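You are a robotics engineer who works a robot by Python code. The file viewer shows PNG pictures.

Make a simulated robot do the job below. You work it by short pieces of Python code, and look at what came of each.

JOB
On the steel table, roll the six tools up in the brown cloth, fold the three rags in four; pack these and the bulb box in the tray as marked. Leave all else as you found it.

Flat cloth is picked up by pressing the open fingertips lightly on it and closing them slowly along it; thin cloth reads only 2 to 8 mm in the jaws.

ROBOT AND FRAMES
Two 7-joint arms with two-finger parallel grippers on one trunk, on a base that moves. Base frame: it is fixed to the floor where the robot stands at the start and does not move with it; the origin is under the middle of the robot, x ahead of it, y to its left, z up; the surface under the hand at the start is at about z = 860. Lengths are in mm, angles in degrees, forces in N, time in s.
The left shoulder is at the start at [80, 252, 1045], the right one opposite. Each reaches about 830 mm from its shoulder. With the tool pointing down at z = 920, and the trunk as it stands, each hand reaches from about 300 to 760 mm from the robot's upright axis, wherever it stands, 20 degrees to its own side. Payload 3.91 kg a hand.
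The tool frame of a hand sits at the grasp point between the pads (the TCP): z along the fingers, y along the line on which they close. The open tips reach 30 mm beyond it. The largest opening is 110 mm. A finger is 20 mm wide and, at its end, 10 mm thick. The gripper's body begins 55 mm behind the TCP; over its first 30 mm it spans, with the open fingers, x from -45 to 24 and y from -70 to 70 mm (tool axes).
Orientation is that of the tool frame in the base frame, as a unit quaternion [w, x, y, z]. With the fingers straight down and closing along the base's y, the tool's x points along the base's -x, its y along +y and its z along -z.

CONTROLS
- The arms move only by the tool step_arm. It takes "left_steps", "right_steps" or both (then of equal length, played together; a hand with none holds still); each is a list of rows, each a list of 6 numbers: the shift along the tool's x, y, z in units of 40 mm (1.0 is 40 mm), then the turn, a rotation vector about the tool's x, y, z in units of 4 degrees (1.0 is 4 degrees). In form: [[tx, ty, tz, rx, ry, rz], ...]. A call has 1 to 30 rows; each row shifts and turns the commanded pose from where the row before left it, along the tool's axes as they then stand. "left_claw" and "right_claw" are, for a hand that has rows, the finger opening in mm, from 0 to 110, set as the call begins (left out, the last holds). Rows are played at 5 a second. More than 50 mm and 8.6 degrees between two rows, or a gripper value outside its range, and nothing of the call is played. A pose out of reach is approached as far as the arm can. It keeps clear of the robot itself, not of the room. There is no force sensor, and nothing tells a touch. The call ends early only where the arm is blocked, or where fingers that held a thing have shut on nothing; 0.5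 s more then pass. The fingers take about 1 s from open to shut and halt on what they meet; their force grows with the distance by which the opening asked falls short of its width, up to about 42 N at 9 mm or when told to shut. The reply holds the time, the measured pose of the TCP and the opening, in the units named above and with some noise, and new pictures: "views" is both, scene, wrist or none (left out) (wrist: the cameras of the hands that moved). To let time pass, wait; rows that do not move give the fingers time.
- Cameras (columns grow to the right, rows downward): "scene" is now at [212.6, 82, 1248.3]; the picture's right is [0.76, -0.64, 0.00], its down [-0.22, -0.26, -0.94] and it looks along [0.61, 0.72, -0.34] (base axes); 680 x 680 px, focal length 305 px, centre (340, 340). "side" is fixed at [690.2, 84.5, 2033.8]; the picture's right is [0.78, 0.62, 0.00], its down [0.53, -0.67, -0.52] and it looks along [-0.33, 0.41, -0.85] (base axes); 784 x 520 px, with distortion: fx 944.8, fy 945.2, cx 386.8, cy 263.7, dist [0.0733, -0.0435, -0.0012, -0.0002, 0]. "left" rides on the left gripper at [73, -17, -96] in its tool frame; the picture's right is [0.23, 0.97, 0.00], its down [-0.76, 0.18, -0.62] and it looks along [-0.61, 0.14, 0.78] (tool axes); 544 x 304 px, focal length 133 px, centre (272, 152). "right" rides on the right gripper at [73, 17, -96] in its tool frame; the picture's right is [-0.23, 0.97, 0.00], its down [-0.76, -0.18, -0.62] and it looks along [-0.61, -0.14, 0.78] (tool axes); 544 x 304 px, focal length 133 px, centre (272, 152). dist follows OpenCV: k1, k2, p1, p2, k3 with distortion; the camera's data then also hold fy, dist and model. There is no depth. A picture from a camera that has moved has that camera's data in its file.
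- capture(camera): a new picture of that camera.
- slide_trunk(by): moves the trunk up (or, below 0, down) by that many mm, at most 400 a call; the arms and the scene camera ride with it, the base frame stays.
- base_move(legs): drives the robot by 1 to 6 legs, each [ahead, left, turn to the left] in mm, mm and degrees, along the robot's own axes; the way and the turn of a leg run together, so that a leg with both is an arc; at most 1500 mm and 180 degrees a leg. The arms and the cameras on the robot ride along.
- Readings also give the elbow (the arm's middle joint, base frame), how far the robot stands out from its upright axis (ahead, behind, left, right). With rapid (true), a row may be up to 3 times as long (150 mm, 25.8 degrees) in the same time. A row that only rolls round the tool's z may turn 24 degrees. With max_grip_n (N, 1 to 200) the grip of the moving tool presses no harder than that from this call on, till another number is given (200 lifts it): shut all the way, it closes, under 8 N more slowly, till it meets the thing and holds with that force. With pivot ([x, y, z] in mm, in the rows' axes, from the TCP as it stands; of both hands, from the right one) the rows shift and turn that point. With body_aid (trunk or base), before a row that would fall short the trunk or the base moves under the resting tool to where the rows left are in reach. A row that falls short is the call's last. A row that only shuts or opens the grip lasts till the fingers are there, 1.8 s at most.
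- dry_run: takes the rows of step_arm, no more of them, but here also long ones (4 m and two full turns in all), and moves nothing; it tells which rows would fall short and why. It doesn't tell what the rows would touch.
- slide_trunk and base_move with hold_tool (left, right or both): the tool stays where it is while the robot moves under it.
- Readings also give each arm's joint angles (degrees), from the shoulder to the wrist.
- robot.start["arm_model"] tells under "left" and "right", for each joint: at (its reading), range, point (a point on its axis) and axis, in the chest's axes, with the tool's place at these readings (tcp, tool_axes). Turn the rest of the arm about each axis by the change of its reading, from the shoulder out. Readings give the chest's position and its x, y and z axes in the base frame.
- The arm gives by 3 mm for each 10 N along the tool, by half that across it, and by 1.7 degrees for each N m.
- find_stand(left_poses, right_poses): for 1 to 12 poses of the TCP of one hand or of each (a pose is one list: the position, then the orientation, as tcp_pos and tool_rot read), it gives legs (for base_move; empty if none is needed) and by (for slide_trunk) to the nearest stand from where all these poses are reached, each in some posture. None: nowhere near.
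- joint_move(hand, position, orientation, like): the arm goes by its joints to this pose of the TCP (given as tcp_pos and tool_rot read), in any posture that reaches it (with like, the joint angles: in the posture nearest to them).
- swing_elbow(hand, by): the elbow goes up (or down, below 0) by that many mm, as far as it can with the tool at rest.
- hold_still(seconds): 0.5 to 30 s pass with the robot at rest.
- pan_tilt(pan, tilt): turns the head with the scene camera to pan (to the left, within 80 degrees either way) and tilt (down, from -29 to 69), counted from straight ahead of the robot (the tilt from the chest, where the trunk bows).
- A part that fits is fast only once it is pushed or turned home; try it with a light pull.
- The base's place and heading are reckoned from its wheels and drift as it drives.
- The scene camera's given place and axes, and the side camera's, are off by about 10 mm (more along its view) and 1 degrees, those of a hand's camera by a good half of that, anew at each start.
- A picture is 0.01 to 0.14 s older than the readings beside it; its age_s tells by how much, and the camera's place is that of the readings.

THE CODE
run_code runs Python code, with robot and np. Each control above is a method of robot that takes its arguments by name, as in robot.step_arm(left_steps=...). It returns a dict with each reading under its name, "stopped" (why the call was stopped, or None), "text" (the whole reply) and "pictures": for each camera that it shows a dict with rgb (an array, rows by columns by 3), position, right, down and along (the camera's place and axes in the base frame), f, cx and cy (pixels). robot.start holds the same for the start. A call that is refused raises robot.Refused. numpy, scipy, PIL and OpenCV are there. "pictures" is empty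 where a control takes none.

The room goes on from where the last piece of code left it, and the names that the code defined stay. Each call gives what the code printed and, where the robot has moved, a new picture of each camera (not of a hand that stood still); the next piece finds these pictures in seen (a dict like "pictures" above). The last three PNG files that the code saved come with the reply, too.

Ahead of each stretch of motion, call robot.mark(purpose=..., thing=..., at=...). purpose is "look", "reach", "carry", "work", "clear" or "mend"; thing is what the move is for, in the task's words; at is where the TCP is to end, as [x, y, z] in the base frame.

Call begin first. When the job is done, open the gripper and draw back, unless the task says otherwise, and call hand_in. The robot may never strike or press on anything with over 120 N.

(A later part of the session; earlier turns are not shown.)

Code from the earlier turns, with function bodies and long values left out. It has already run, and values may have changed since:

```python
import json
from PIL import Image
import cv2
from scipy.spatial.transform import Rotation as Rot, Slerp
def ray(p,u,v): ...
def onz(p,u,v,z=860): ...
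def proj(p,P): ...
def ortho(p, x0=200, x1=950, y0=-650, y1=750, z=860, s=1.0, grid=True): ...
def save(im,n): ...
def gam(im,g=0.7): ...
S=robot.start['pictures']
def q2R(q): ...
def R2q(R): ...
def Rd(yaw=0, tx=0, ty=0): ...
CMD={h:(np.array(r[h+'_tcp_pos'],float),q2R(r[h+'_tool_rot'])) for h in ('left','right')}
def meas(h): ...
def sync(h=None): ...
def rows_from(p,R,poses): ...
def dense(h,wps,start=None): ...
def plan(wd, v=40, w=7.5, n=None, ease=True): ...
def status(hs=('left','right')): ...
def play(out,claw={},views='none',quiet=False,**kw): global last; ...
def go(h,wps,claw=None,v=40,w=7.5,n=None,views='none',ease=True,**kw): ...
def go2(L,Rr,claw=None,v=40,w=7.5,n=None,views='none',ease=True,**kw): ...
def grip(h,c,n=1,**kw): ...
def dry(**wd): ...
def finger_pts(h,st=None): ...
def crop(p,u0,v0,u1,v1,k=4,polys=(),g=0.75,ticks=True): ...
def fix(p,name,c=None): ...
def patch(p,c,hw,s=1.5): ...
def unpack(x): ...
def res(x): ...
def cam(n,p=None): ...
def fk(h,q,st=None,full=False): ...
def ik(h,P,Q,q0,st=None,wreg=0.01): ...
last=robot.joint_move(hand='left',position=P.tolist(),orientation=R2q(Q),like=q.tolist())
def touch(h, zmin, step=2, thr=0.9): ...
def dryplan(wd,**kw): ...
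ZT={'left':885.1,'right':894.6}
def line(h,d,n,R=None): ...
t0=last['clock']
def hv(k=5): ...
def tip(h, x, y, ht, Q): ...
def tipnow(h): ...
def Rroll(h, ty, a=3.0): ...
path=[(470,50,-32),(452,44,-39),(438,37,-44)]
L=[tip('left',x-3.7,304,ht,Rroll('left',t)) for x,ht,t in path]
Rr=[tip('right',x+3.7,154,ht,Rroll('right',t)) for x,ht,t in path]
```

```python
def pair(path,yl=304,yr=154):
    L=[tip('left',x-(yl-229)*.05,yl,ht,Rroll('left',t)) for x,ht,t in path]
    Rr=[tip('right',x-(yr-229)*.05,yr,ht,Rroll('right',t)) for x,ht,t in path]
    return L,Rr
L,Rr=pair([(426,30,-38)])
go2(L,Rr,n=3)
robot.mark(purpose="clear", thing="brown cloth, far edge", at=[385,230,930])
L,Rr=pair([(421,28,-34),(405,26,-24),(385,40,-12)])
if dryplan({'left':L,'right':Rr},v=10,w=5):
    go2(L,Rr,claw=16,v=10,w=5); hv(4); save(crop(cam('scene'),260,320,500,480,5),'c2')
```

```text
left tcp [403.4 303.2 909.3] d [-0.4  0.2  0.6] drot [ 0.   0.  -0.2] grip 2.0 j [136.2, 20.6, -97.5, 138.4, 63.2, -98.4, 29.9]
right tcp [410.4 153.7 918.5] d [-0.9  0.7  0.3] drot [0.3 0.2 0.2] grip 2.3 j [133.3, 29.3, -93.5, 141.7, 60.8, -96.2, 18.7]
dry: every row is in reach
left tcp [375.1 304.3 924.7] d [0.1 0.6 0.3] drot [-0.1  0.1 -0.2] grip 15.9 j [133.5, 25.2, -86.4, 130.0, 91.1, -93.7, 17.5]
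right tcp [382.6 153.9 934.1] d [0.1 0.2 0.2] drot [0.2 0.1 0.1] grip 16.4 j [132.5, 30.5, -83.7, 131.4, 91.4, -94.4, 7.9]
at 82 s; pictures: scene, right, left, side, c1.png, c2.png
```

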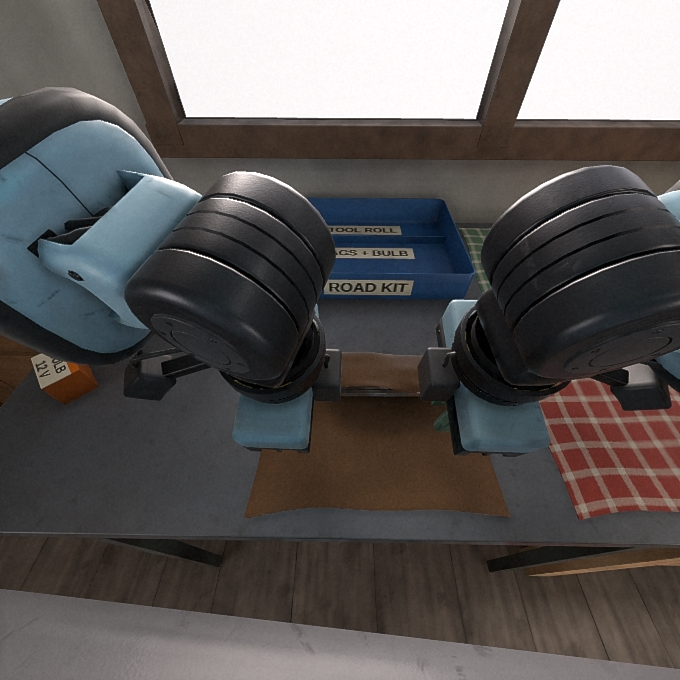

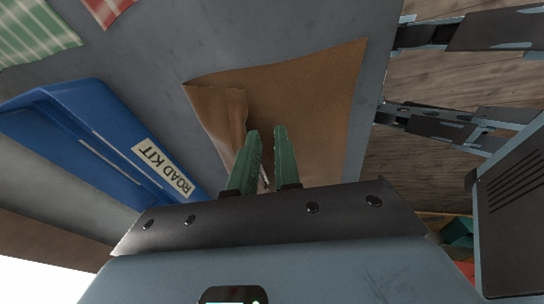

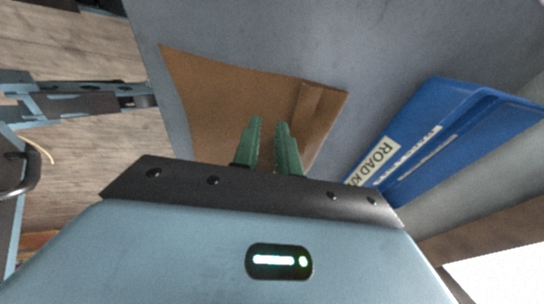

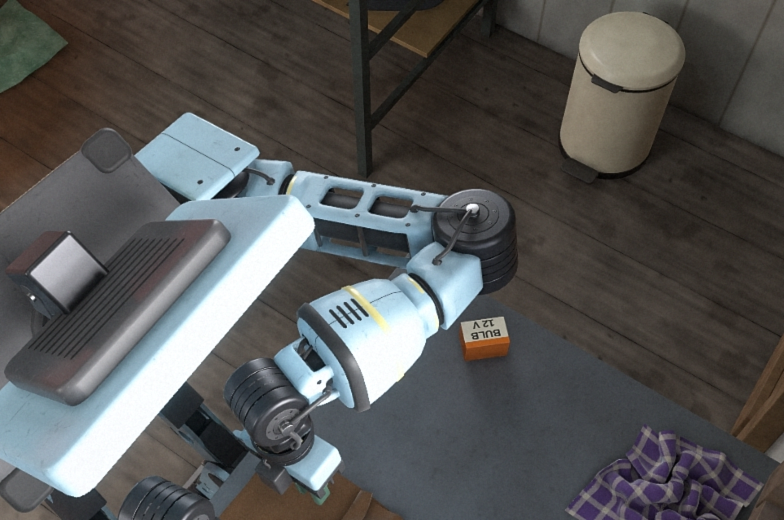

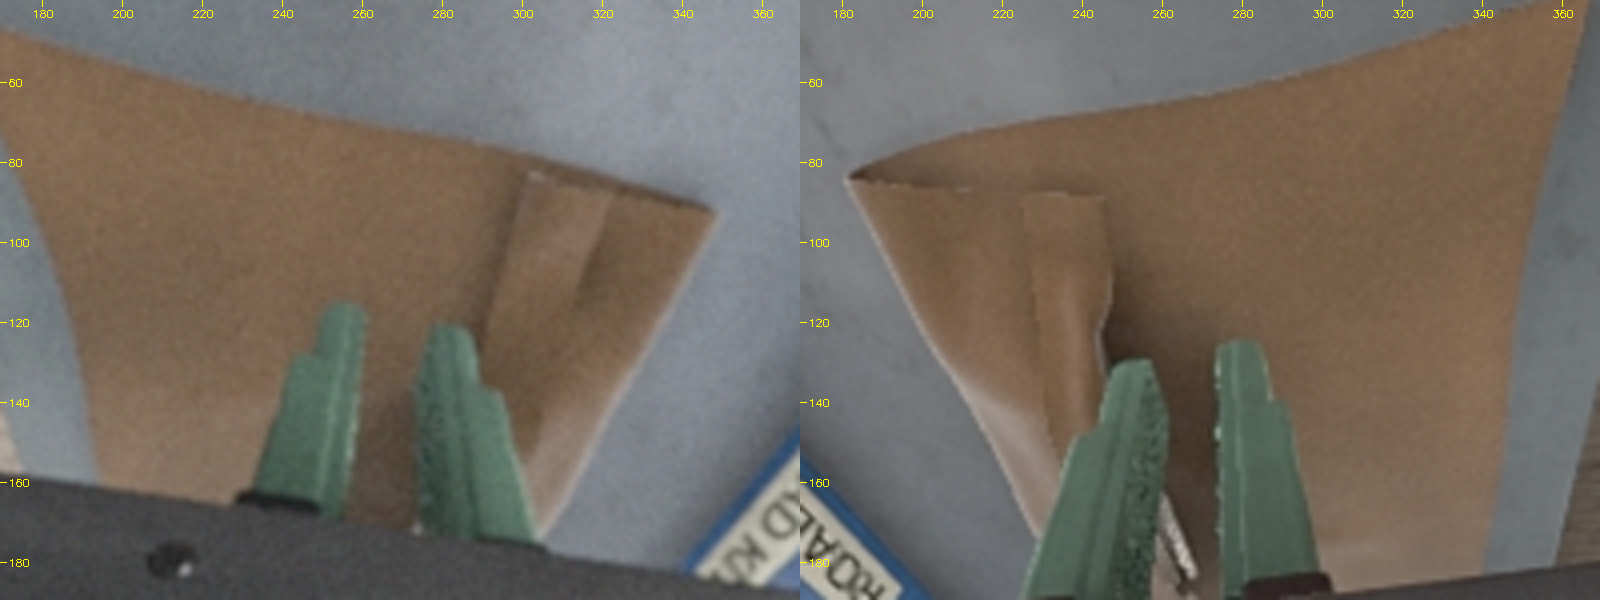

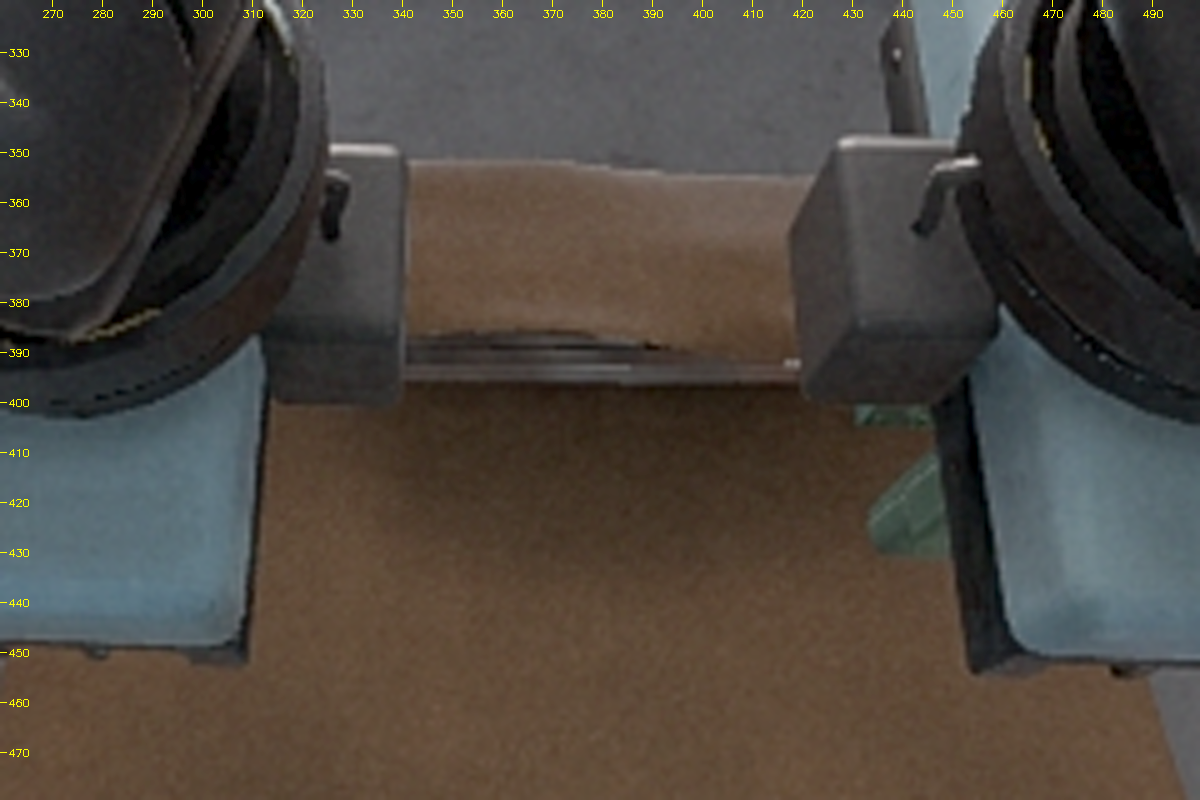

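```python
lf=cam('left'); rt=cam('right'); sc=cam('scene')
print([onz(sc,*uv,862).round() for uv in [(245,516),(290,512),(375,508),(460,514),(510,517)]])
robot.mark(purpose="reach", thing="brown cloth, near edge", at=[295,225,890])
L=[tip('left',345,316,45,Rd(-55)),tip('left',300,322,35,Rd(-8)),tip('left',287,322,14,Rd(8)),tip('left',287,322,-0.5,Rd(8))]
Rr=[tip('right',352,135,45,Rd(60)),tip('right',310,120,35,Rd(14)),tip('right',299,118,14,Rd(0)),tip('right',299,118,-0.5,Rd(0))]
ok=dryplan({'left':L,'right':Rr},v=30,w=8)
```

```text
[array([279., 349., 862.]), array([287., 305., 862.]), array([298., 220., 862.]), array([300., 135., 862.]), array([301.,  86., 862.])]
dry: every row is in reach
at 82 s; pictures: scene, side
```

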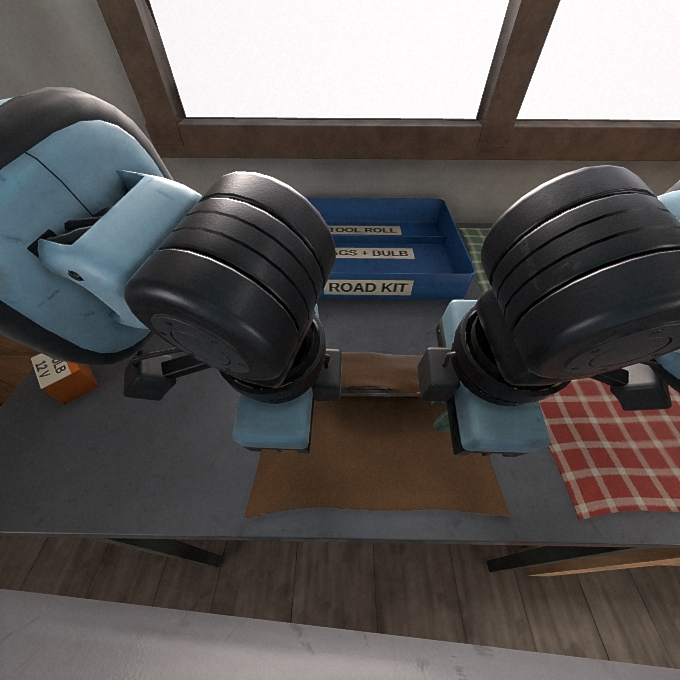

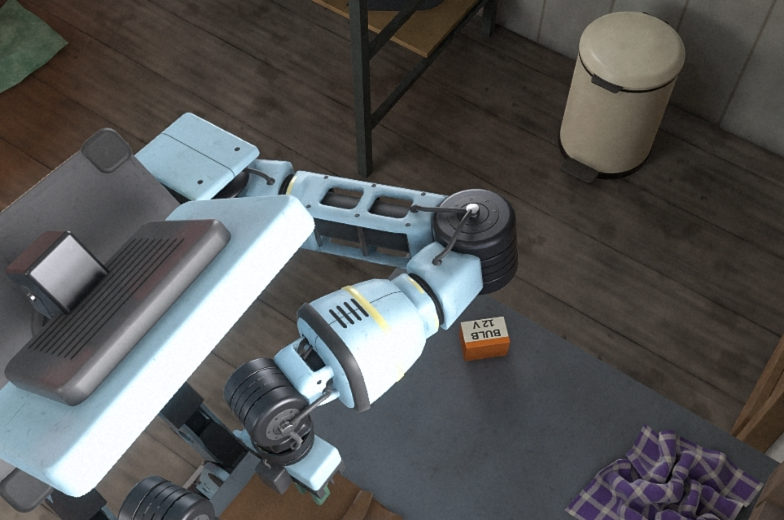

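```python
L=[tip('left',345,316,45,Rd(-55)),tip('left',300,322,35,Rd(-8)),tip('left',288,322,14,Rd(6)),tip('left',288,322,0,Rd(6))]
Rr=[tip('right',352,135,45,Rd(60)),tip('right',312,116,35,Rd(14)),tip('right',304,113,14,Rd(2)),tip('right',304,113,0,Rd(2))]
go2(L,Rr,claw=26,v=30,w=8)
touch(['left','right'],880,thr=1.0,step=1.5)
hv(4)
```

```text
left tcp [288.  322.6 889.3] d [0.  0.6 4.2] drot [ 0.  -0.1  0.2] grip 25.7 j [135.9, 26.6, -92.9, 141.1, 99.2, -83.0, 119.9]
right tcp [302.6 113.2 894.5] d [-1.4  0.2 -0.1] drot [ 0.1 -0.1  0.1] grip 26.4 j [134.2, 37.5, -90.9, 143.5, 99.7, -86.4, 103.7]
  z [('right', np.float64(893.1), np.float64(894.7))]
at 86 s; pictures: scene, right, left, side, c1.png
```

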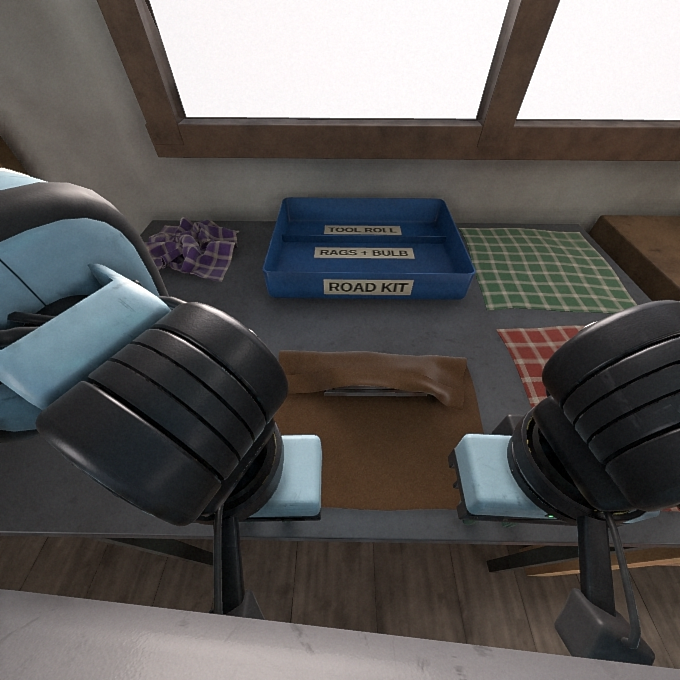

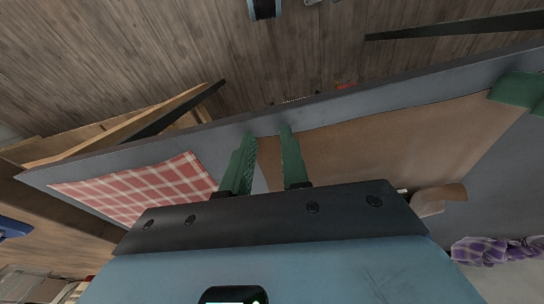

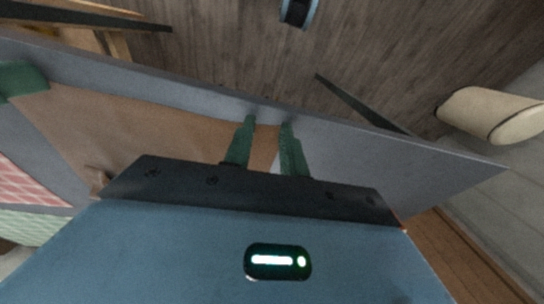

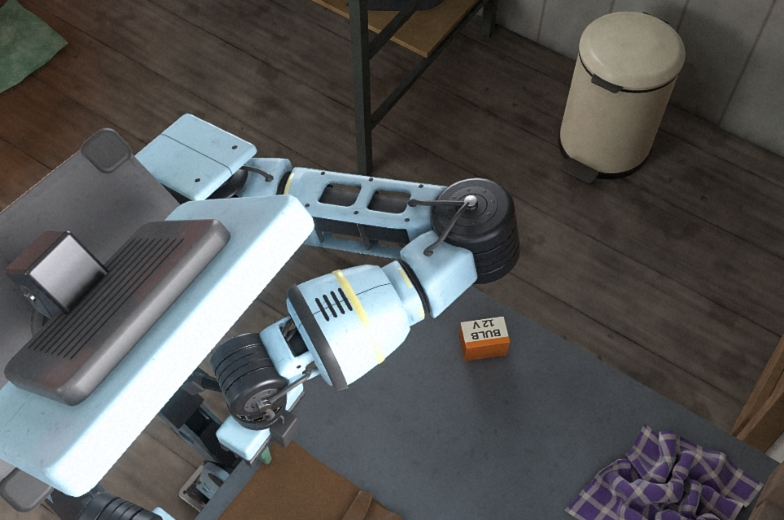

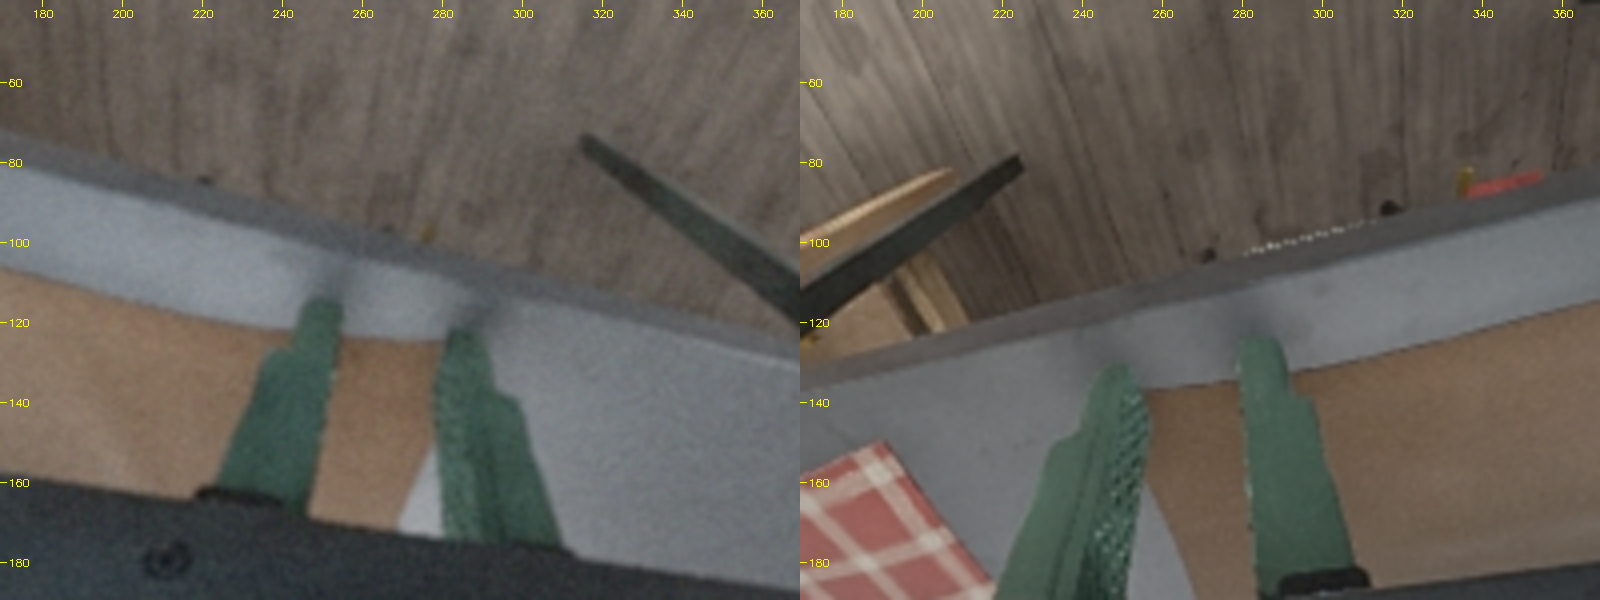

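```python
robot.mark(purpose="work", thing="brown cloth: pinch the near edge", at=[295,220,890])
Lp=line('left',[1,-11,0],5); Lp=[(p+[0,0,2.6],Q) for p,Q in Lp]
play({'left':Lp,'right':line('right',[0,11,0],5)},{'left':0,'right':0},max_grip_n=7)
grip(['left','right'],0,n=1,max_grip_n=30)
hv(4)
save(np.hstack([crop(S['left'],200,70,300,130,6),crop(S['right'],300,0,400,60,6)]),'c2')
```

```text
left tcp [288.6 311.8 889.4] d [-0.4  0.8  1.7] drot [-0.1 -0.3  0.2] grip 2.1 j [135.8, 24.4, -92.8, 139.8, 99.0, -83.0, 120.8]
right tcp [303.4 124.7 894.5] d [-0.6  0.7  1.4] drot [ 0.  -0.2 -0.3] grip 2.2 j [134.0, 34.8, -90.8, 142.3, 99.5, -86.3, 105.4]
left tcp [288.8 311.7 889.4] d [-0.2  0.7  1.7] drot [-0.1 -0.1 -0. ] grip 2.0 j [135.7, 24.5, -92.8, 139.7, 99.1, -82.9, 120.3]
right tcp [303.6 124.6 894.5] d [-0.4  0.6  1.4] drot [ 0.  -0.1  0.1] grip 2.0 j [134.7, 34.8, -91.6, 142.2, 99.7, -85.7, 104.8]
at 88 s; pictures: scene, right, left, side, c1.png, c2.png
```

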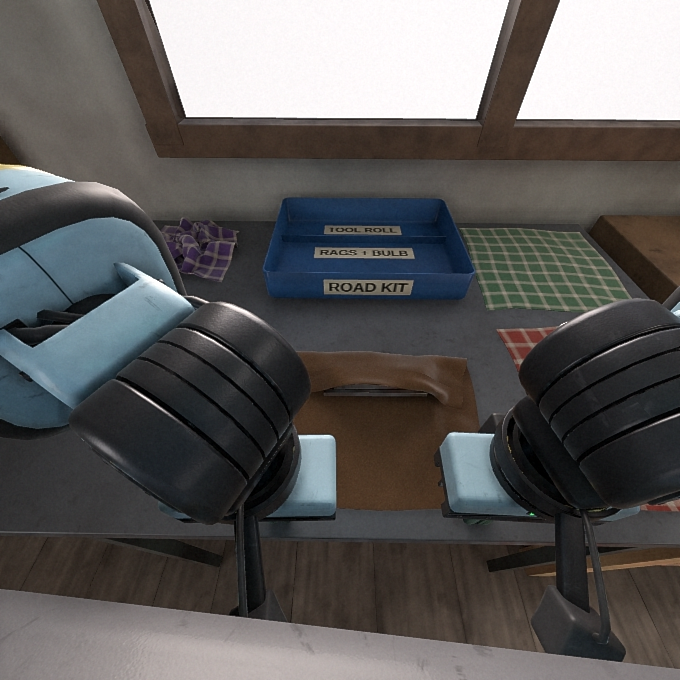

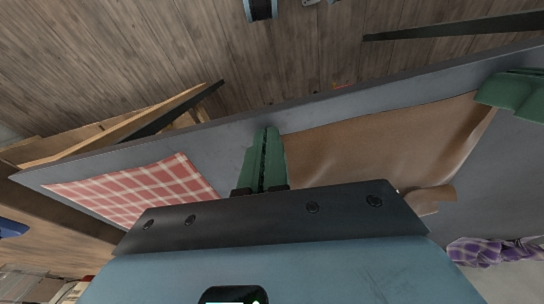

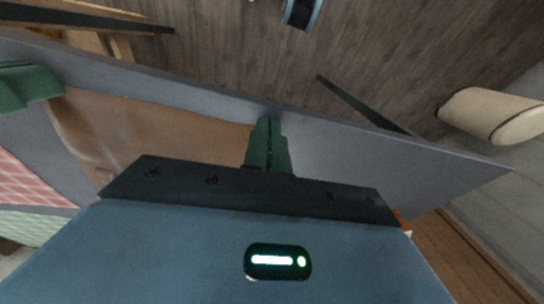

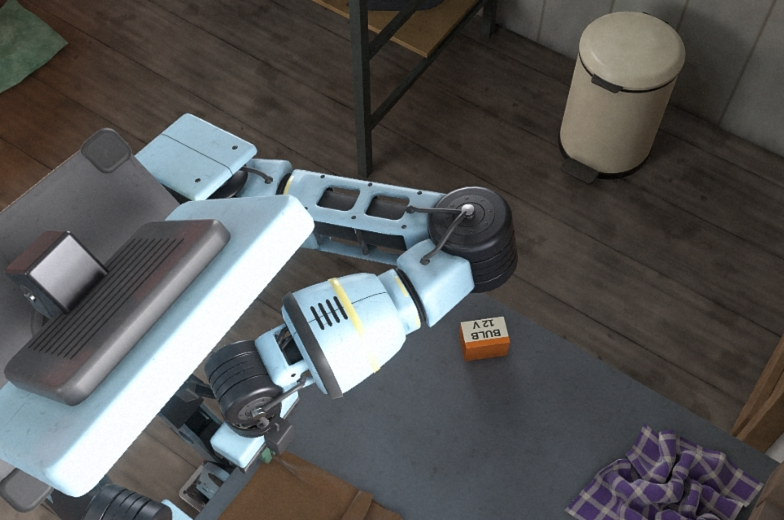

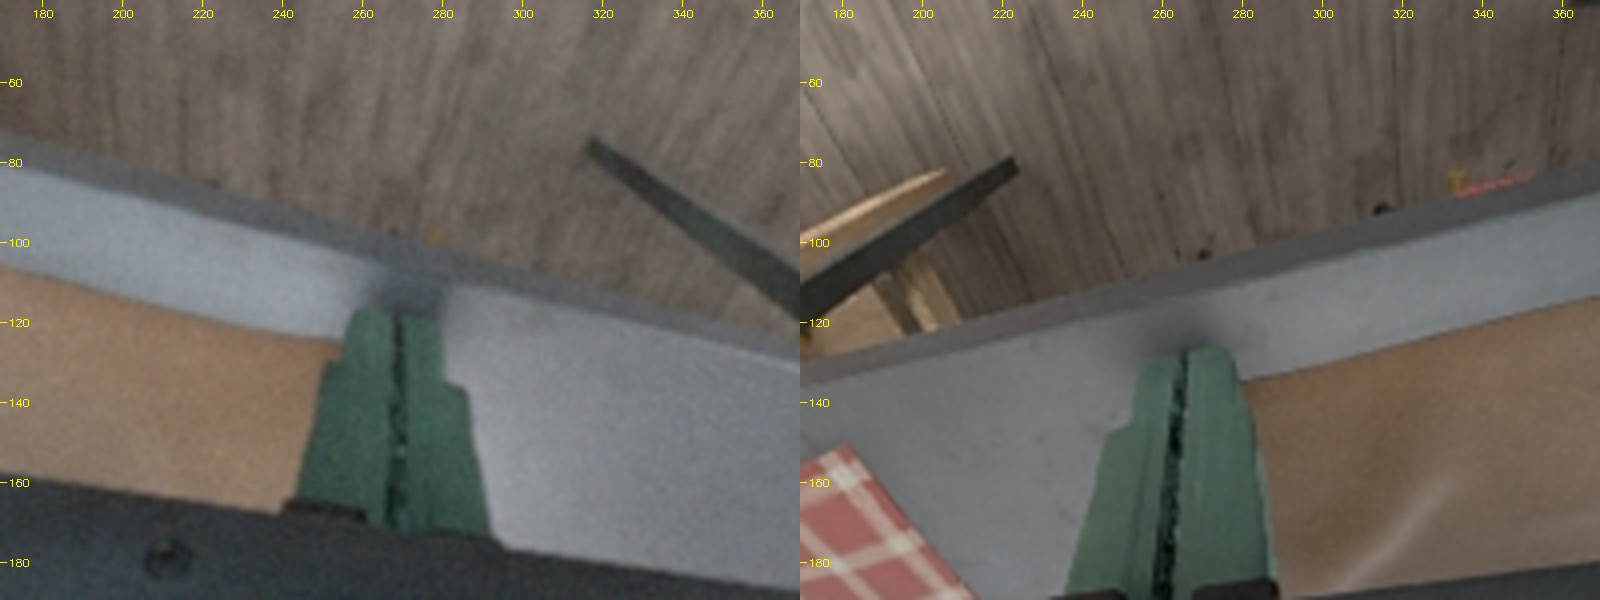

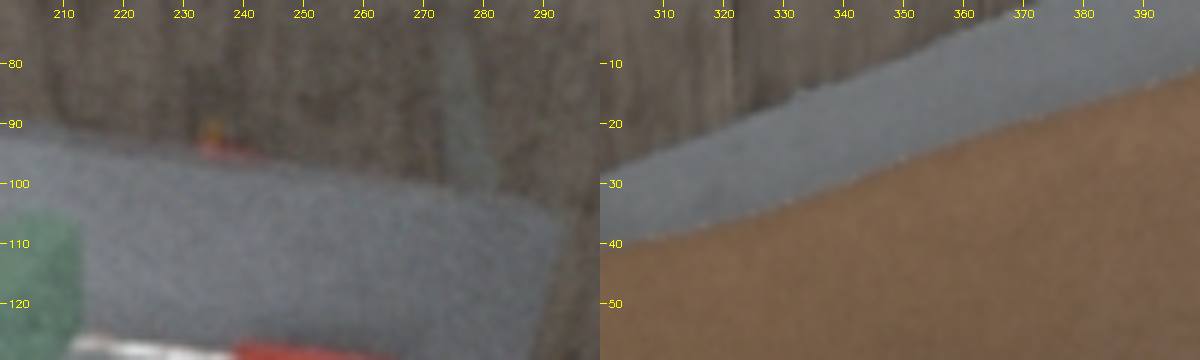

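```python
robot.mark(purpose="work", thing="brown cloth: roll round the tools", at=[515,220,900])
path=[(303,22,2),(328,58,6),(370,92,10),(422,110,16),(470,100,22),(500,70,27),(510,42,28)]
def pairy(path,yl,yr,a=3.,skew=.06):
    yc=(yl+yr)/2
    f=lambda h,y:[tip(h,x-(y-yc)*skew,y,ht,Rot.from_euler('z',a,degrees=True)*Rd(0,0,t)) for x,ht,t in path]
    return f('left',yl),f('right',yr)
L,Rr=pairy(path,314,126)
# drift with the roll's 3 degree slant
L=[(p+[0,(p[0]-296)*.04,0],Q) for p,Q in L]; Rr=[(p+[0,(p[0]-296)*.04,0],Q) for p,Q in Rr]
if dryplan({'left':L,'right':Rr},v=18):
    go2(L,Rr,v=18); hv(4); save(crop(cam('scene'),260,280,500,440,5),'c2')
```

```text
dry: every row is in reach
left tcp [519.1 325.1 923.3] d [ 0.7  1.5 -0.3] drot [-0.2 -0.3  0. ] grip 2.0 j [130.1, 17.3, -93.0, 71.9, 120.5, -105.4, 60.9]
right tcp [530.  136.7 933. ] d [ 0.3  0.6 -0.1] drot [ 0.  -0.3 -0.1] grip 2.0 j [133.2, 16.8, -97.1, 68.6, 121.7, -107.7, 51.5]
at 93 s; pictures: scene, right, left, side, c1.png, c2.png
```

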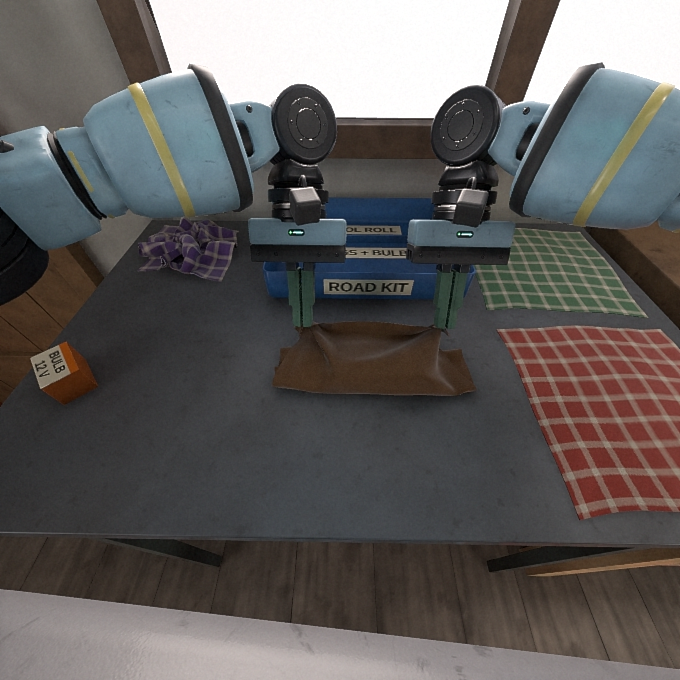

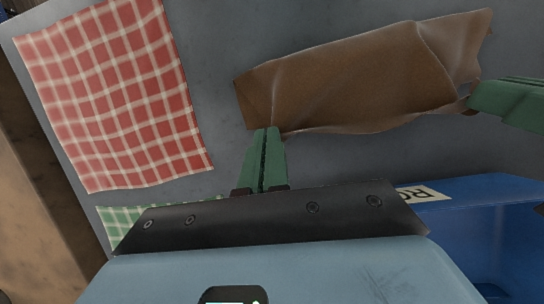

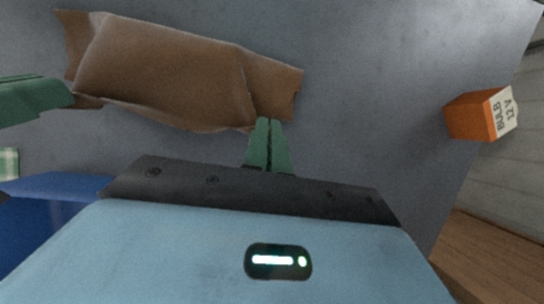

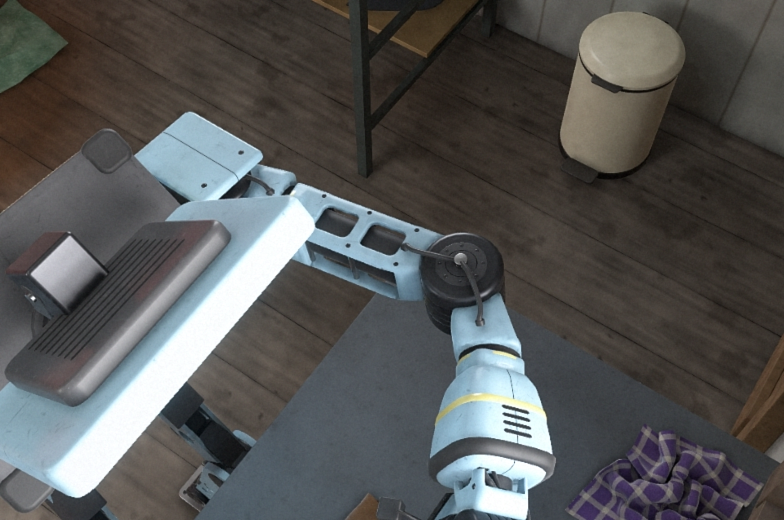

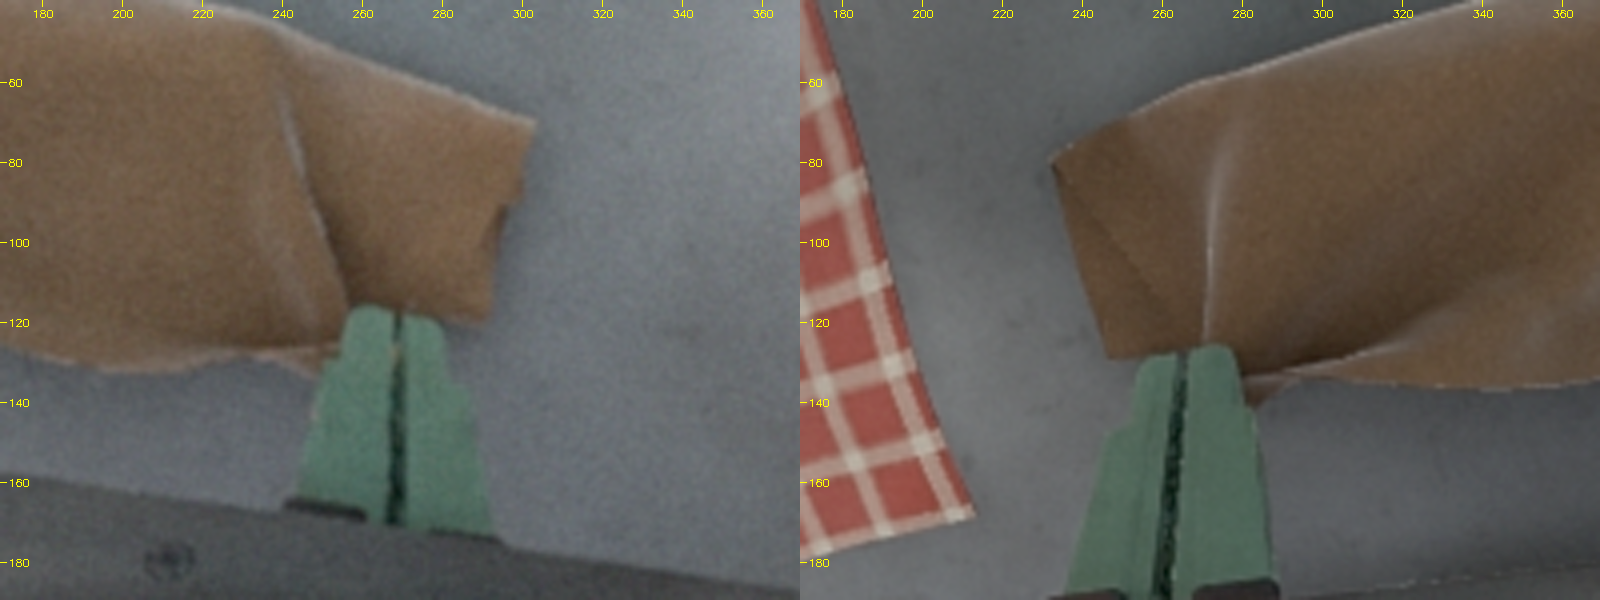

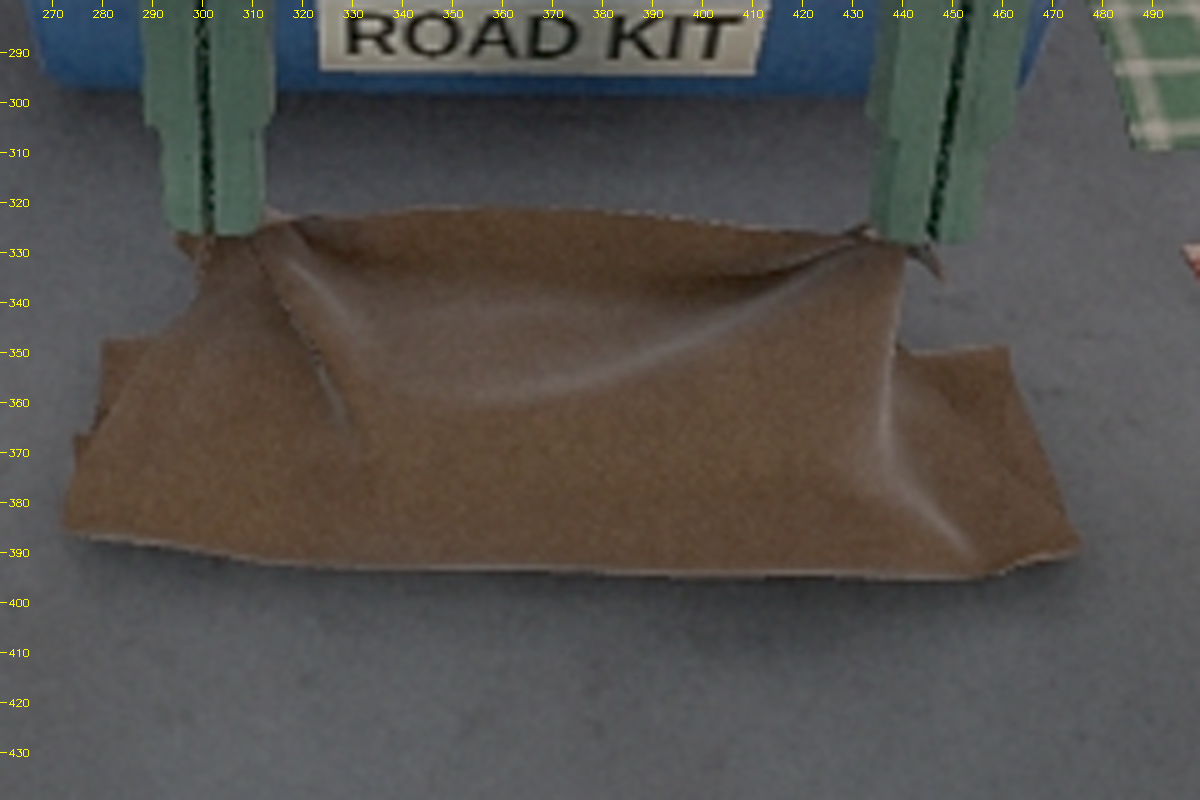

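```python
Q=lambda t:Rot.from_euler('z',3,degrees=True)*Rd(0,0,t)
go2([tip('left',514,328,24,Q(28)),tip('left',516,331,7,Q(28))],[tip('right',524,133,24,Q(28)),tip('right',526,130,7,Q(28))],v=12)
robot.mark(purpose="clear", thing="tool roll", at=[535,230,960])
L=[tip('left',520,337,7,Q(27)),tip('left',530,343,20,Q(20)),tip('left',535,350,65,Q(8))]
Rr=[tip('right',530,124,7,Q(27)),tip('right',540,118,20,Q(20)),tip('right',545,110,65,Q(8))]
go2(L,Rr,claw=26,v=14,w=5); hv(4); save(crop(cam('scene'),260,280,500,440,5),'c2')
```

```text
left tcp [530.  331.6 890. ] d [-0.1 -0.1  1.4] drot [-0.3  0.  -0.1] grip 2.0 j [127.6, 16.8, -95.5, 68.8, 118.9, -103.4, 56.8]
right tcp [539.3 132.  898.6] d [-0.8  1.3  0.5] drot [ 0.2 -0.1  0. ] grip 2.0 j [130.5, 16.3, -99.3, 66.3, 119.9, -105.3, 48.2]
left tcp [539.7 351.3 949.7] d [ 0.5  1.1 -0.1] drot [-0.  -0.1 -0.1] grip 26.0 j [136.3, 24.5, -93.2, 84.5, 108.6, -96.9, 63.5]
right tcp [548.8 110.3 959.6] d [-0.4  0.1  0.3] drot [-0.1 -0.1 -0.1] grip 25.9 j [140.1, 25.4, -97.8, 82.6, 111.4, -96.3, 54.0]
at 97 s; pictures: scene, right, left, side, c1.png, c2.png
```

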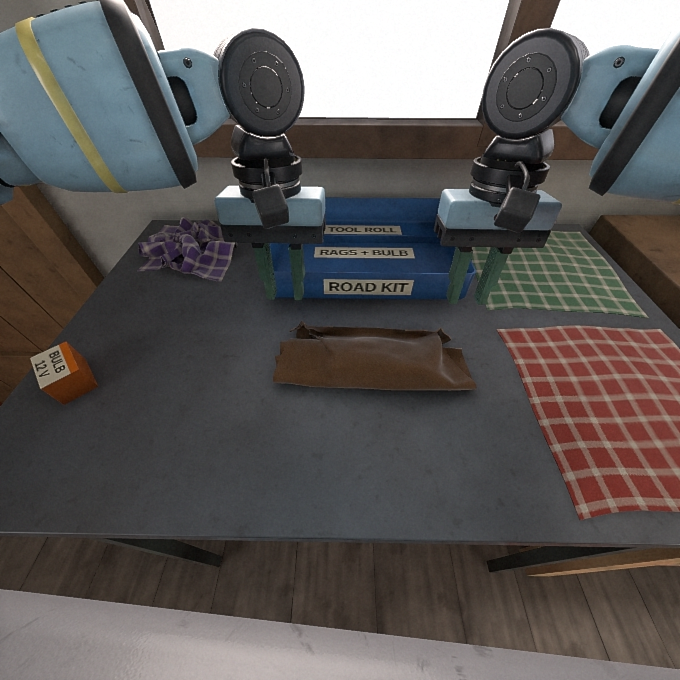

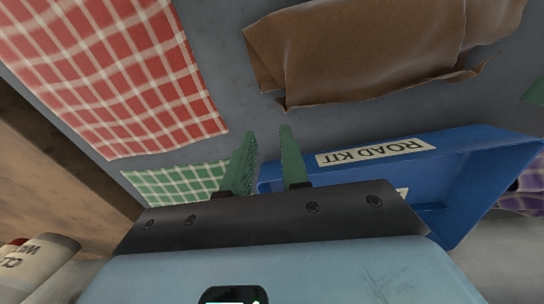

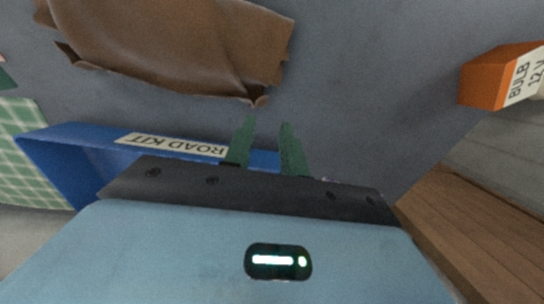

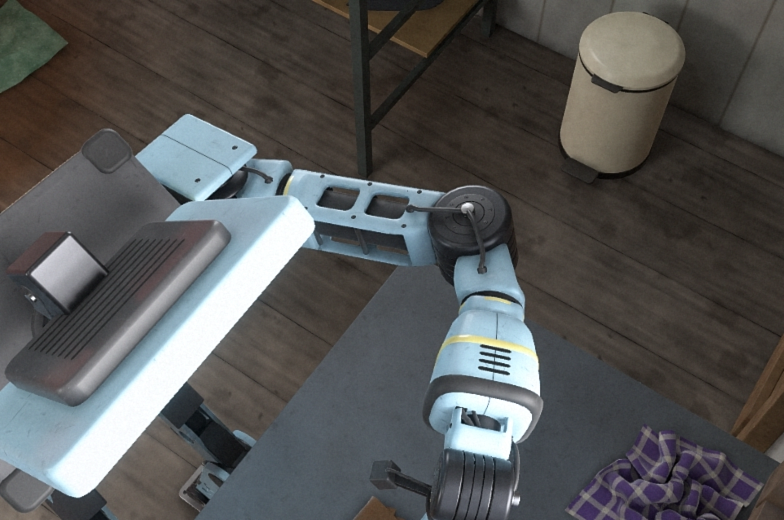

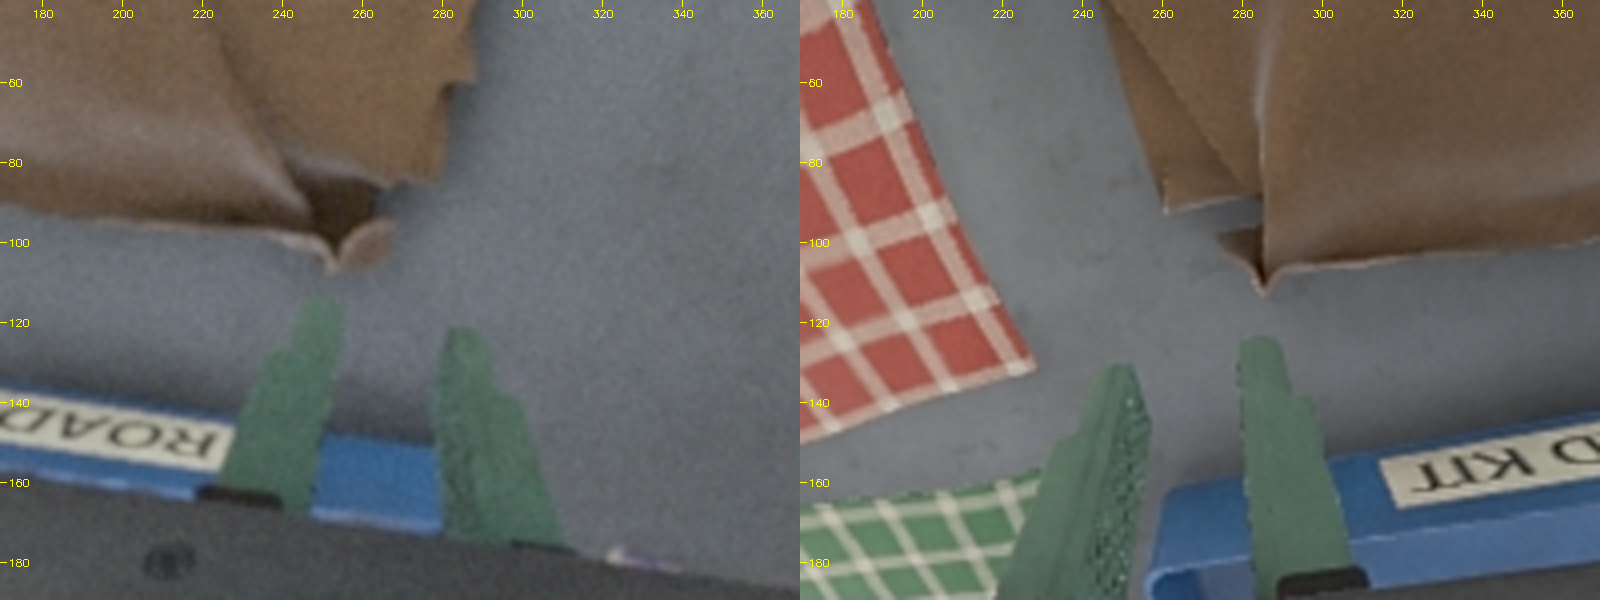

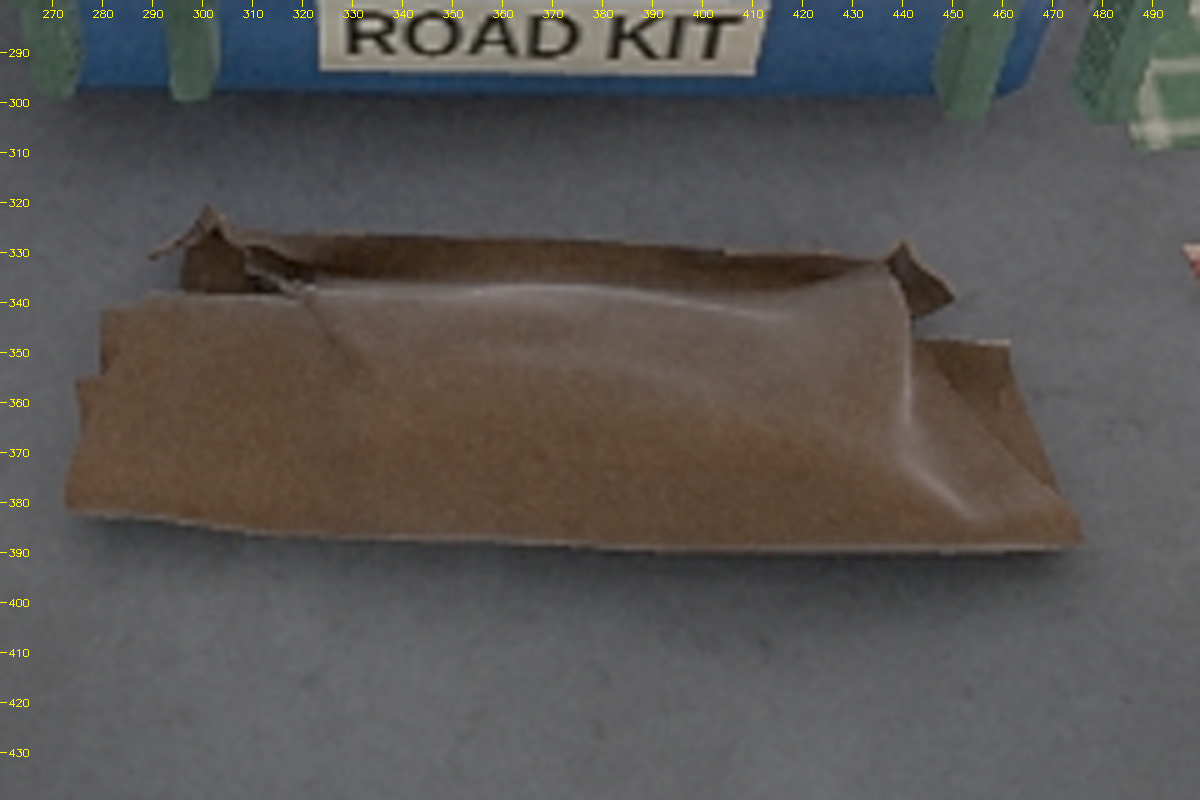

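```python
import os,glob
print(os.getcwd(), len(glob.glob('*')), sorted(glob.glob('*'))[:60])
for P in ([815,250,900],[850,-80,890],[780,600,890]):
    for h in ('left','right'):
        d=robot.find_stand(**{h+'_poses':[list(P)+R2q(Rd(0))]}); print(P,h,d['text'] if isinstance(d,dict) else d)
```

```text
/workdir/runs/start0 13 ['c1.png', 'c2.png', 'c3.png', 'now.json', 'o1.png', 'o2.png', 'o3.png', 'pics', 'printed.txt', 'start_left.png', 'start_right.png', 'start_scene.png', 'start_side.png']
[815, 250, 900] left legs: [[75.0, -75.0, 0.0], [0.0, 0.0, -60.0]]
by: 0.0
[815, 250, 900] right legs: [[75.0, -75.0, 0.0], [0.0, 0.0, 60.0]]
by: 0.0
[850, -80, 890] left legs: [[75.0, -225.0, 0.0], [0.0, 0.0, -60.0]]
by: 0.0
[850, -80, 890] right legs: [[150.0, -75.0, 0.0], [0.0, 0.0, 30.0]]
by: 100.0
[780, 600, 890] left legs: [[150.0, 75.0, 0.0], [0.0, 0.0, -15.0]]
by: 100.0
[780, 600, 890] right legs: [[225.0, 750.0, 0.0]]
by: 0.0
at 97 s; pictures: scene, side
```

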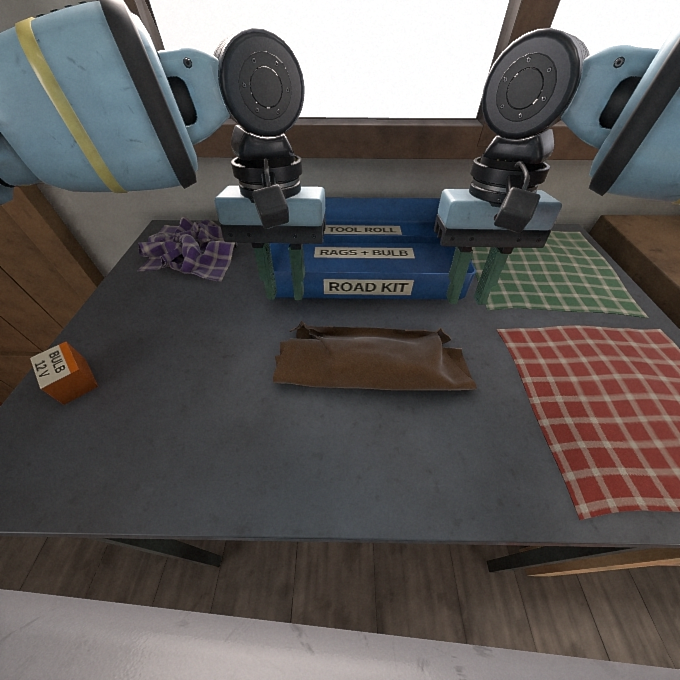

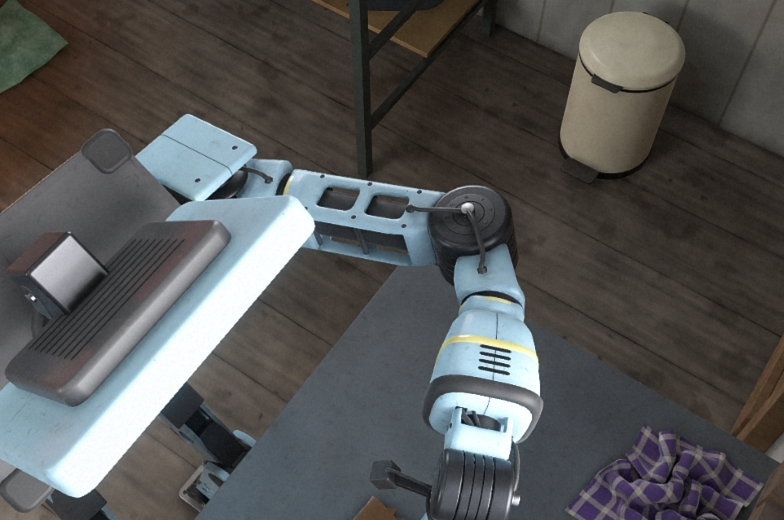

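```python
fs=sorted(glob.glob('pics/*')); print(len(fs),fs[:20],fs[-10:])
```

```text
350 ['pics/000_left.json', 'pics/000_left.png', 'pics/000_right.json', 'pics/000_right.png', 'pics/000_scene.json', 'pics/000_scene.png', 'pics/000_side.json', 'pics/000_side.png', 'pics/001_left.json', 'pics/001_left.png', 'pics/001_right.json', 'pics/001_right.png', 'pics/001_scene.json', 'pics/001_scene.png', 'pics/001_side.json', 'pics/001_side.png', 'pics/002_scene.json', 'pics/002_scene.png', 'pics/003_left.json', 'pics/003_left.png'] ['pics/152_side.json', 'pics/152_side.png', 'pics/159_left.json', 'pics/159_left.png', 'pics/159_right.json', 'pics/159_right.png', 'pics/159_scene.json', 'pics/159_scene.png', 'pics/159_side.json', 'pics/159_side.png']
at 97 s; pictures: none, as the robot has not moved
```

```python
def load(f):
    d=json.load(open(f)); p={k:(np.array(v) if isinstance(v,list) else v) for k,v in d.items()}
    p['rgb']=np.array(Image.open(f[:-5]+'.png').convert('RGB')); return p
for n in ('left','right'):
    prev=None
    for f in sorted(glob.glob(f'pics/*_{n}.json')):
        d=json.load(open(f)); 
        if prev is None or np.linalg.norm(np.array(d['position'])-prev)>8: print(f,d['position'])
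        prev=np.array(d['position'])
```

```text
pics/000_left.json [128.4, 591.4, 1191.4]
pics/014_left.json [128.2, 830.2, 1191.7]
pics/025_left.json [516.1, 632.8, 1096.1]
pics/032_left.json [517.9, 631.9, 981.5]
pics/038_left.json [483.4, 295.3, 982.9]
pics/045_left.json [458.9, 292.7, 986.4]
pics/050_left.json [444.3, 385.3, 1021.6]
pics/056_left.json [457.7, 286.9, 994.1]
pics/061_left.json [310.1, 678.5, 984.5]
pics/065_left.json [480.1, 360.8, 992.1]
pics/070_left.json [391.8, 533.9, 984.4]
pics/073_left.json [472.9, 319.4, 1013.7]
pics/080_left.json [539.8, 455.2, 1061.1]
pics/100_left.json [547.5, 374.4, 982.4]
pics/110_left.json [415.6, 372.5, 1014.5]
pics/116_left.json [332.5, 370.9, 971.0]
pics/123_left.json [336.7, 373.8, 1015.3]
pics/134_left.json [218.1, 297.3, 985.1]
pics/139_left.json [219.2, 286.4, 985.4]
pics/144_left.json [501.8, 306.1, 1042.6]
pics/150_left.json [482.9, 330.0, 1054.9]
pics/000_right.json [290.1, 48.9, 1210.6]
pics/010_right.json [446.0, -151.1, 1125.4]
pics/014_right.json [445.8, 88.3, 1125.3]
pics/068_right.json [454.3, 84.8, 999.7]
pics/073_right.json [453.8, 85.1, 989.1]
pics/080_right.json [435.3, 148.4, 993.9]
pics/084_right.json [479.1, 165.8, 1037.1]
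pics/090_right.json [477.3, 166.2, 996.1]
pics/099_right.json [562.2, 79.8, 990.8]
pics/109_right.json [429.8, 77.9, 1022.6]
pics/115_right.json [346.9, 76.6, 979.1]
pics/122_right.json [350.7, 78.9, 1023.2]
pics/133_right.json [230.6, 127.4, 989.2]
pics/138_right.json [231.0, 138.7, 989.4]
pics/143_right.json [509.7, 152.6, 1050.7]
pics/149_right.json [489.7, 124.3, 1063.5]
at 97 s; pictures: none, as the robot has not moved
```

```python
def overlay(p,lines,k=2,g=.7):
    im=gam(cv2.resize(p['rgb'],None,fx=k,fy=k,interpolation=cv2.INTER_CUBIC),g).copy()
    for A,Bp,lab,col in lines:
        P=np.linspace(A,Bp,40); ok=((P-p['position'])@p['along'])>20
        if ok.sum()<2: continue
        uv=(proj(p,P[ok])+.5)*k
        cv2.polylines(im,[np.round(uv).astype(np.int32)],False,col,1)
        ins=[u for u in uv if 0<u[0]<im.shape[1]-40 and 12<u[1]<im.shape[0]]
        if ins: cv2.putText(im,lab,tuple(int(a) for a in ins[0]),0,.45,col,1)
    return im
def vgrid(y):
    return [([x,y,0],[x,y,1100],f'x{x}',(255,255,0)) for x in (-200,-100,0,100,200,300)]+[([-250,y,z],[350,y,z],f'z{z}',(0,255,255)) for z in (0,400,600,750,860,950)]
a=fix(load('pics/122_right.json'),'right'); b=fix(load('pics/070_left.json'),'left'); c=fix(load('pics/025_left.json'),'left'); d=fix(load('pics/123_left.json'),'left')
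save(np.vstack([overlay(a,vgrid(240),3),]),'o1'); save(overlay(b,vgrid(240),3),'o2'); save(overlay(c,vgrid(240),3),'o3')
```

```text
at 97 s; pictures: o1.png, o2.png, o3.png
```

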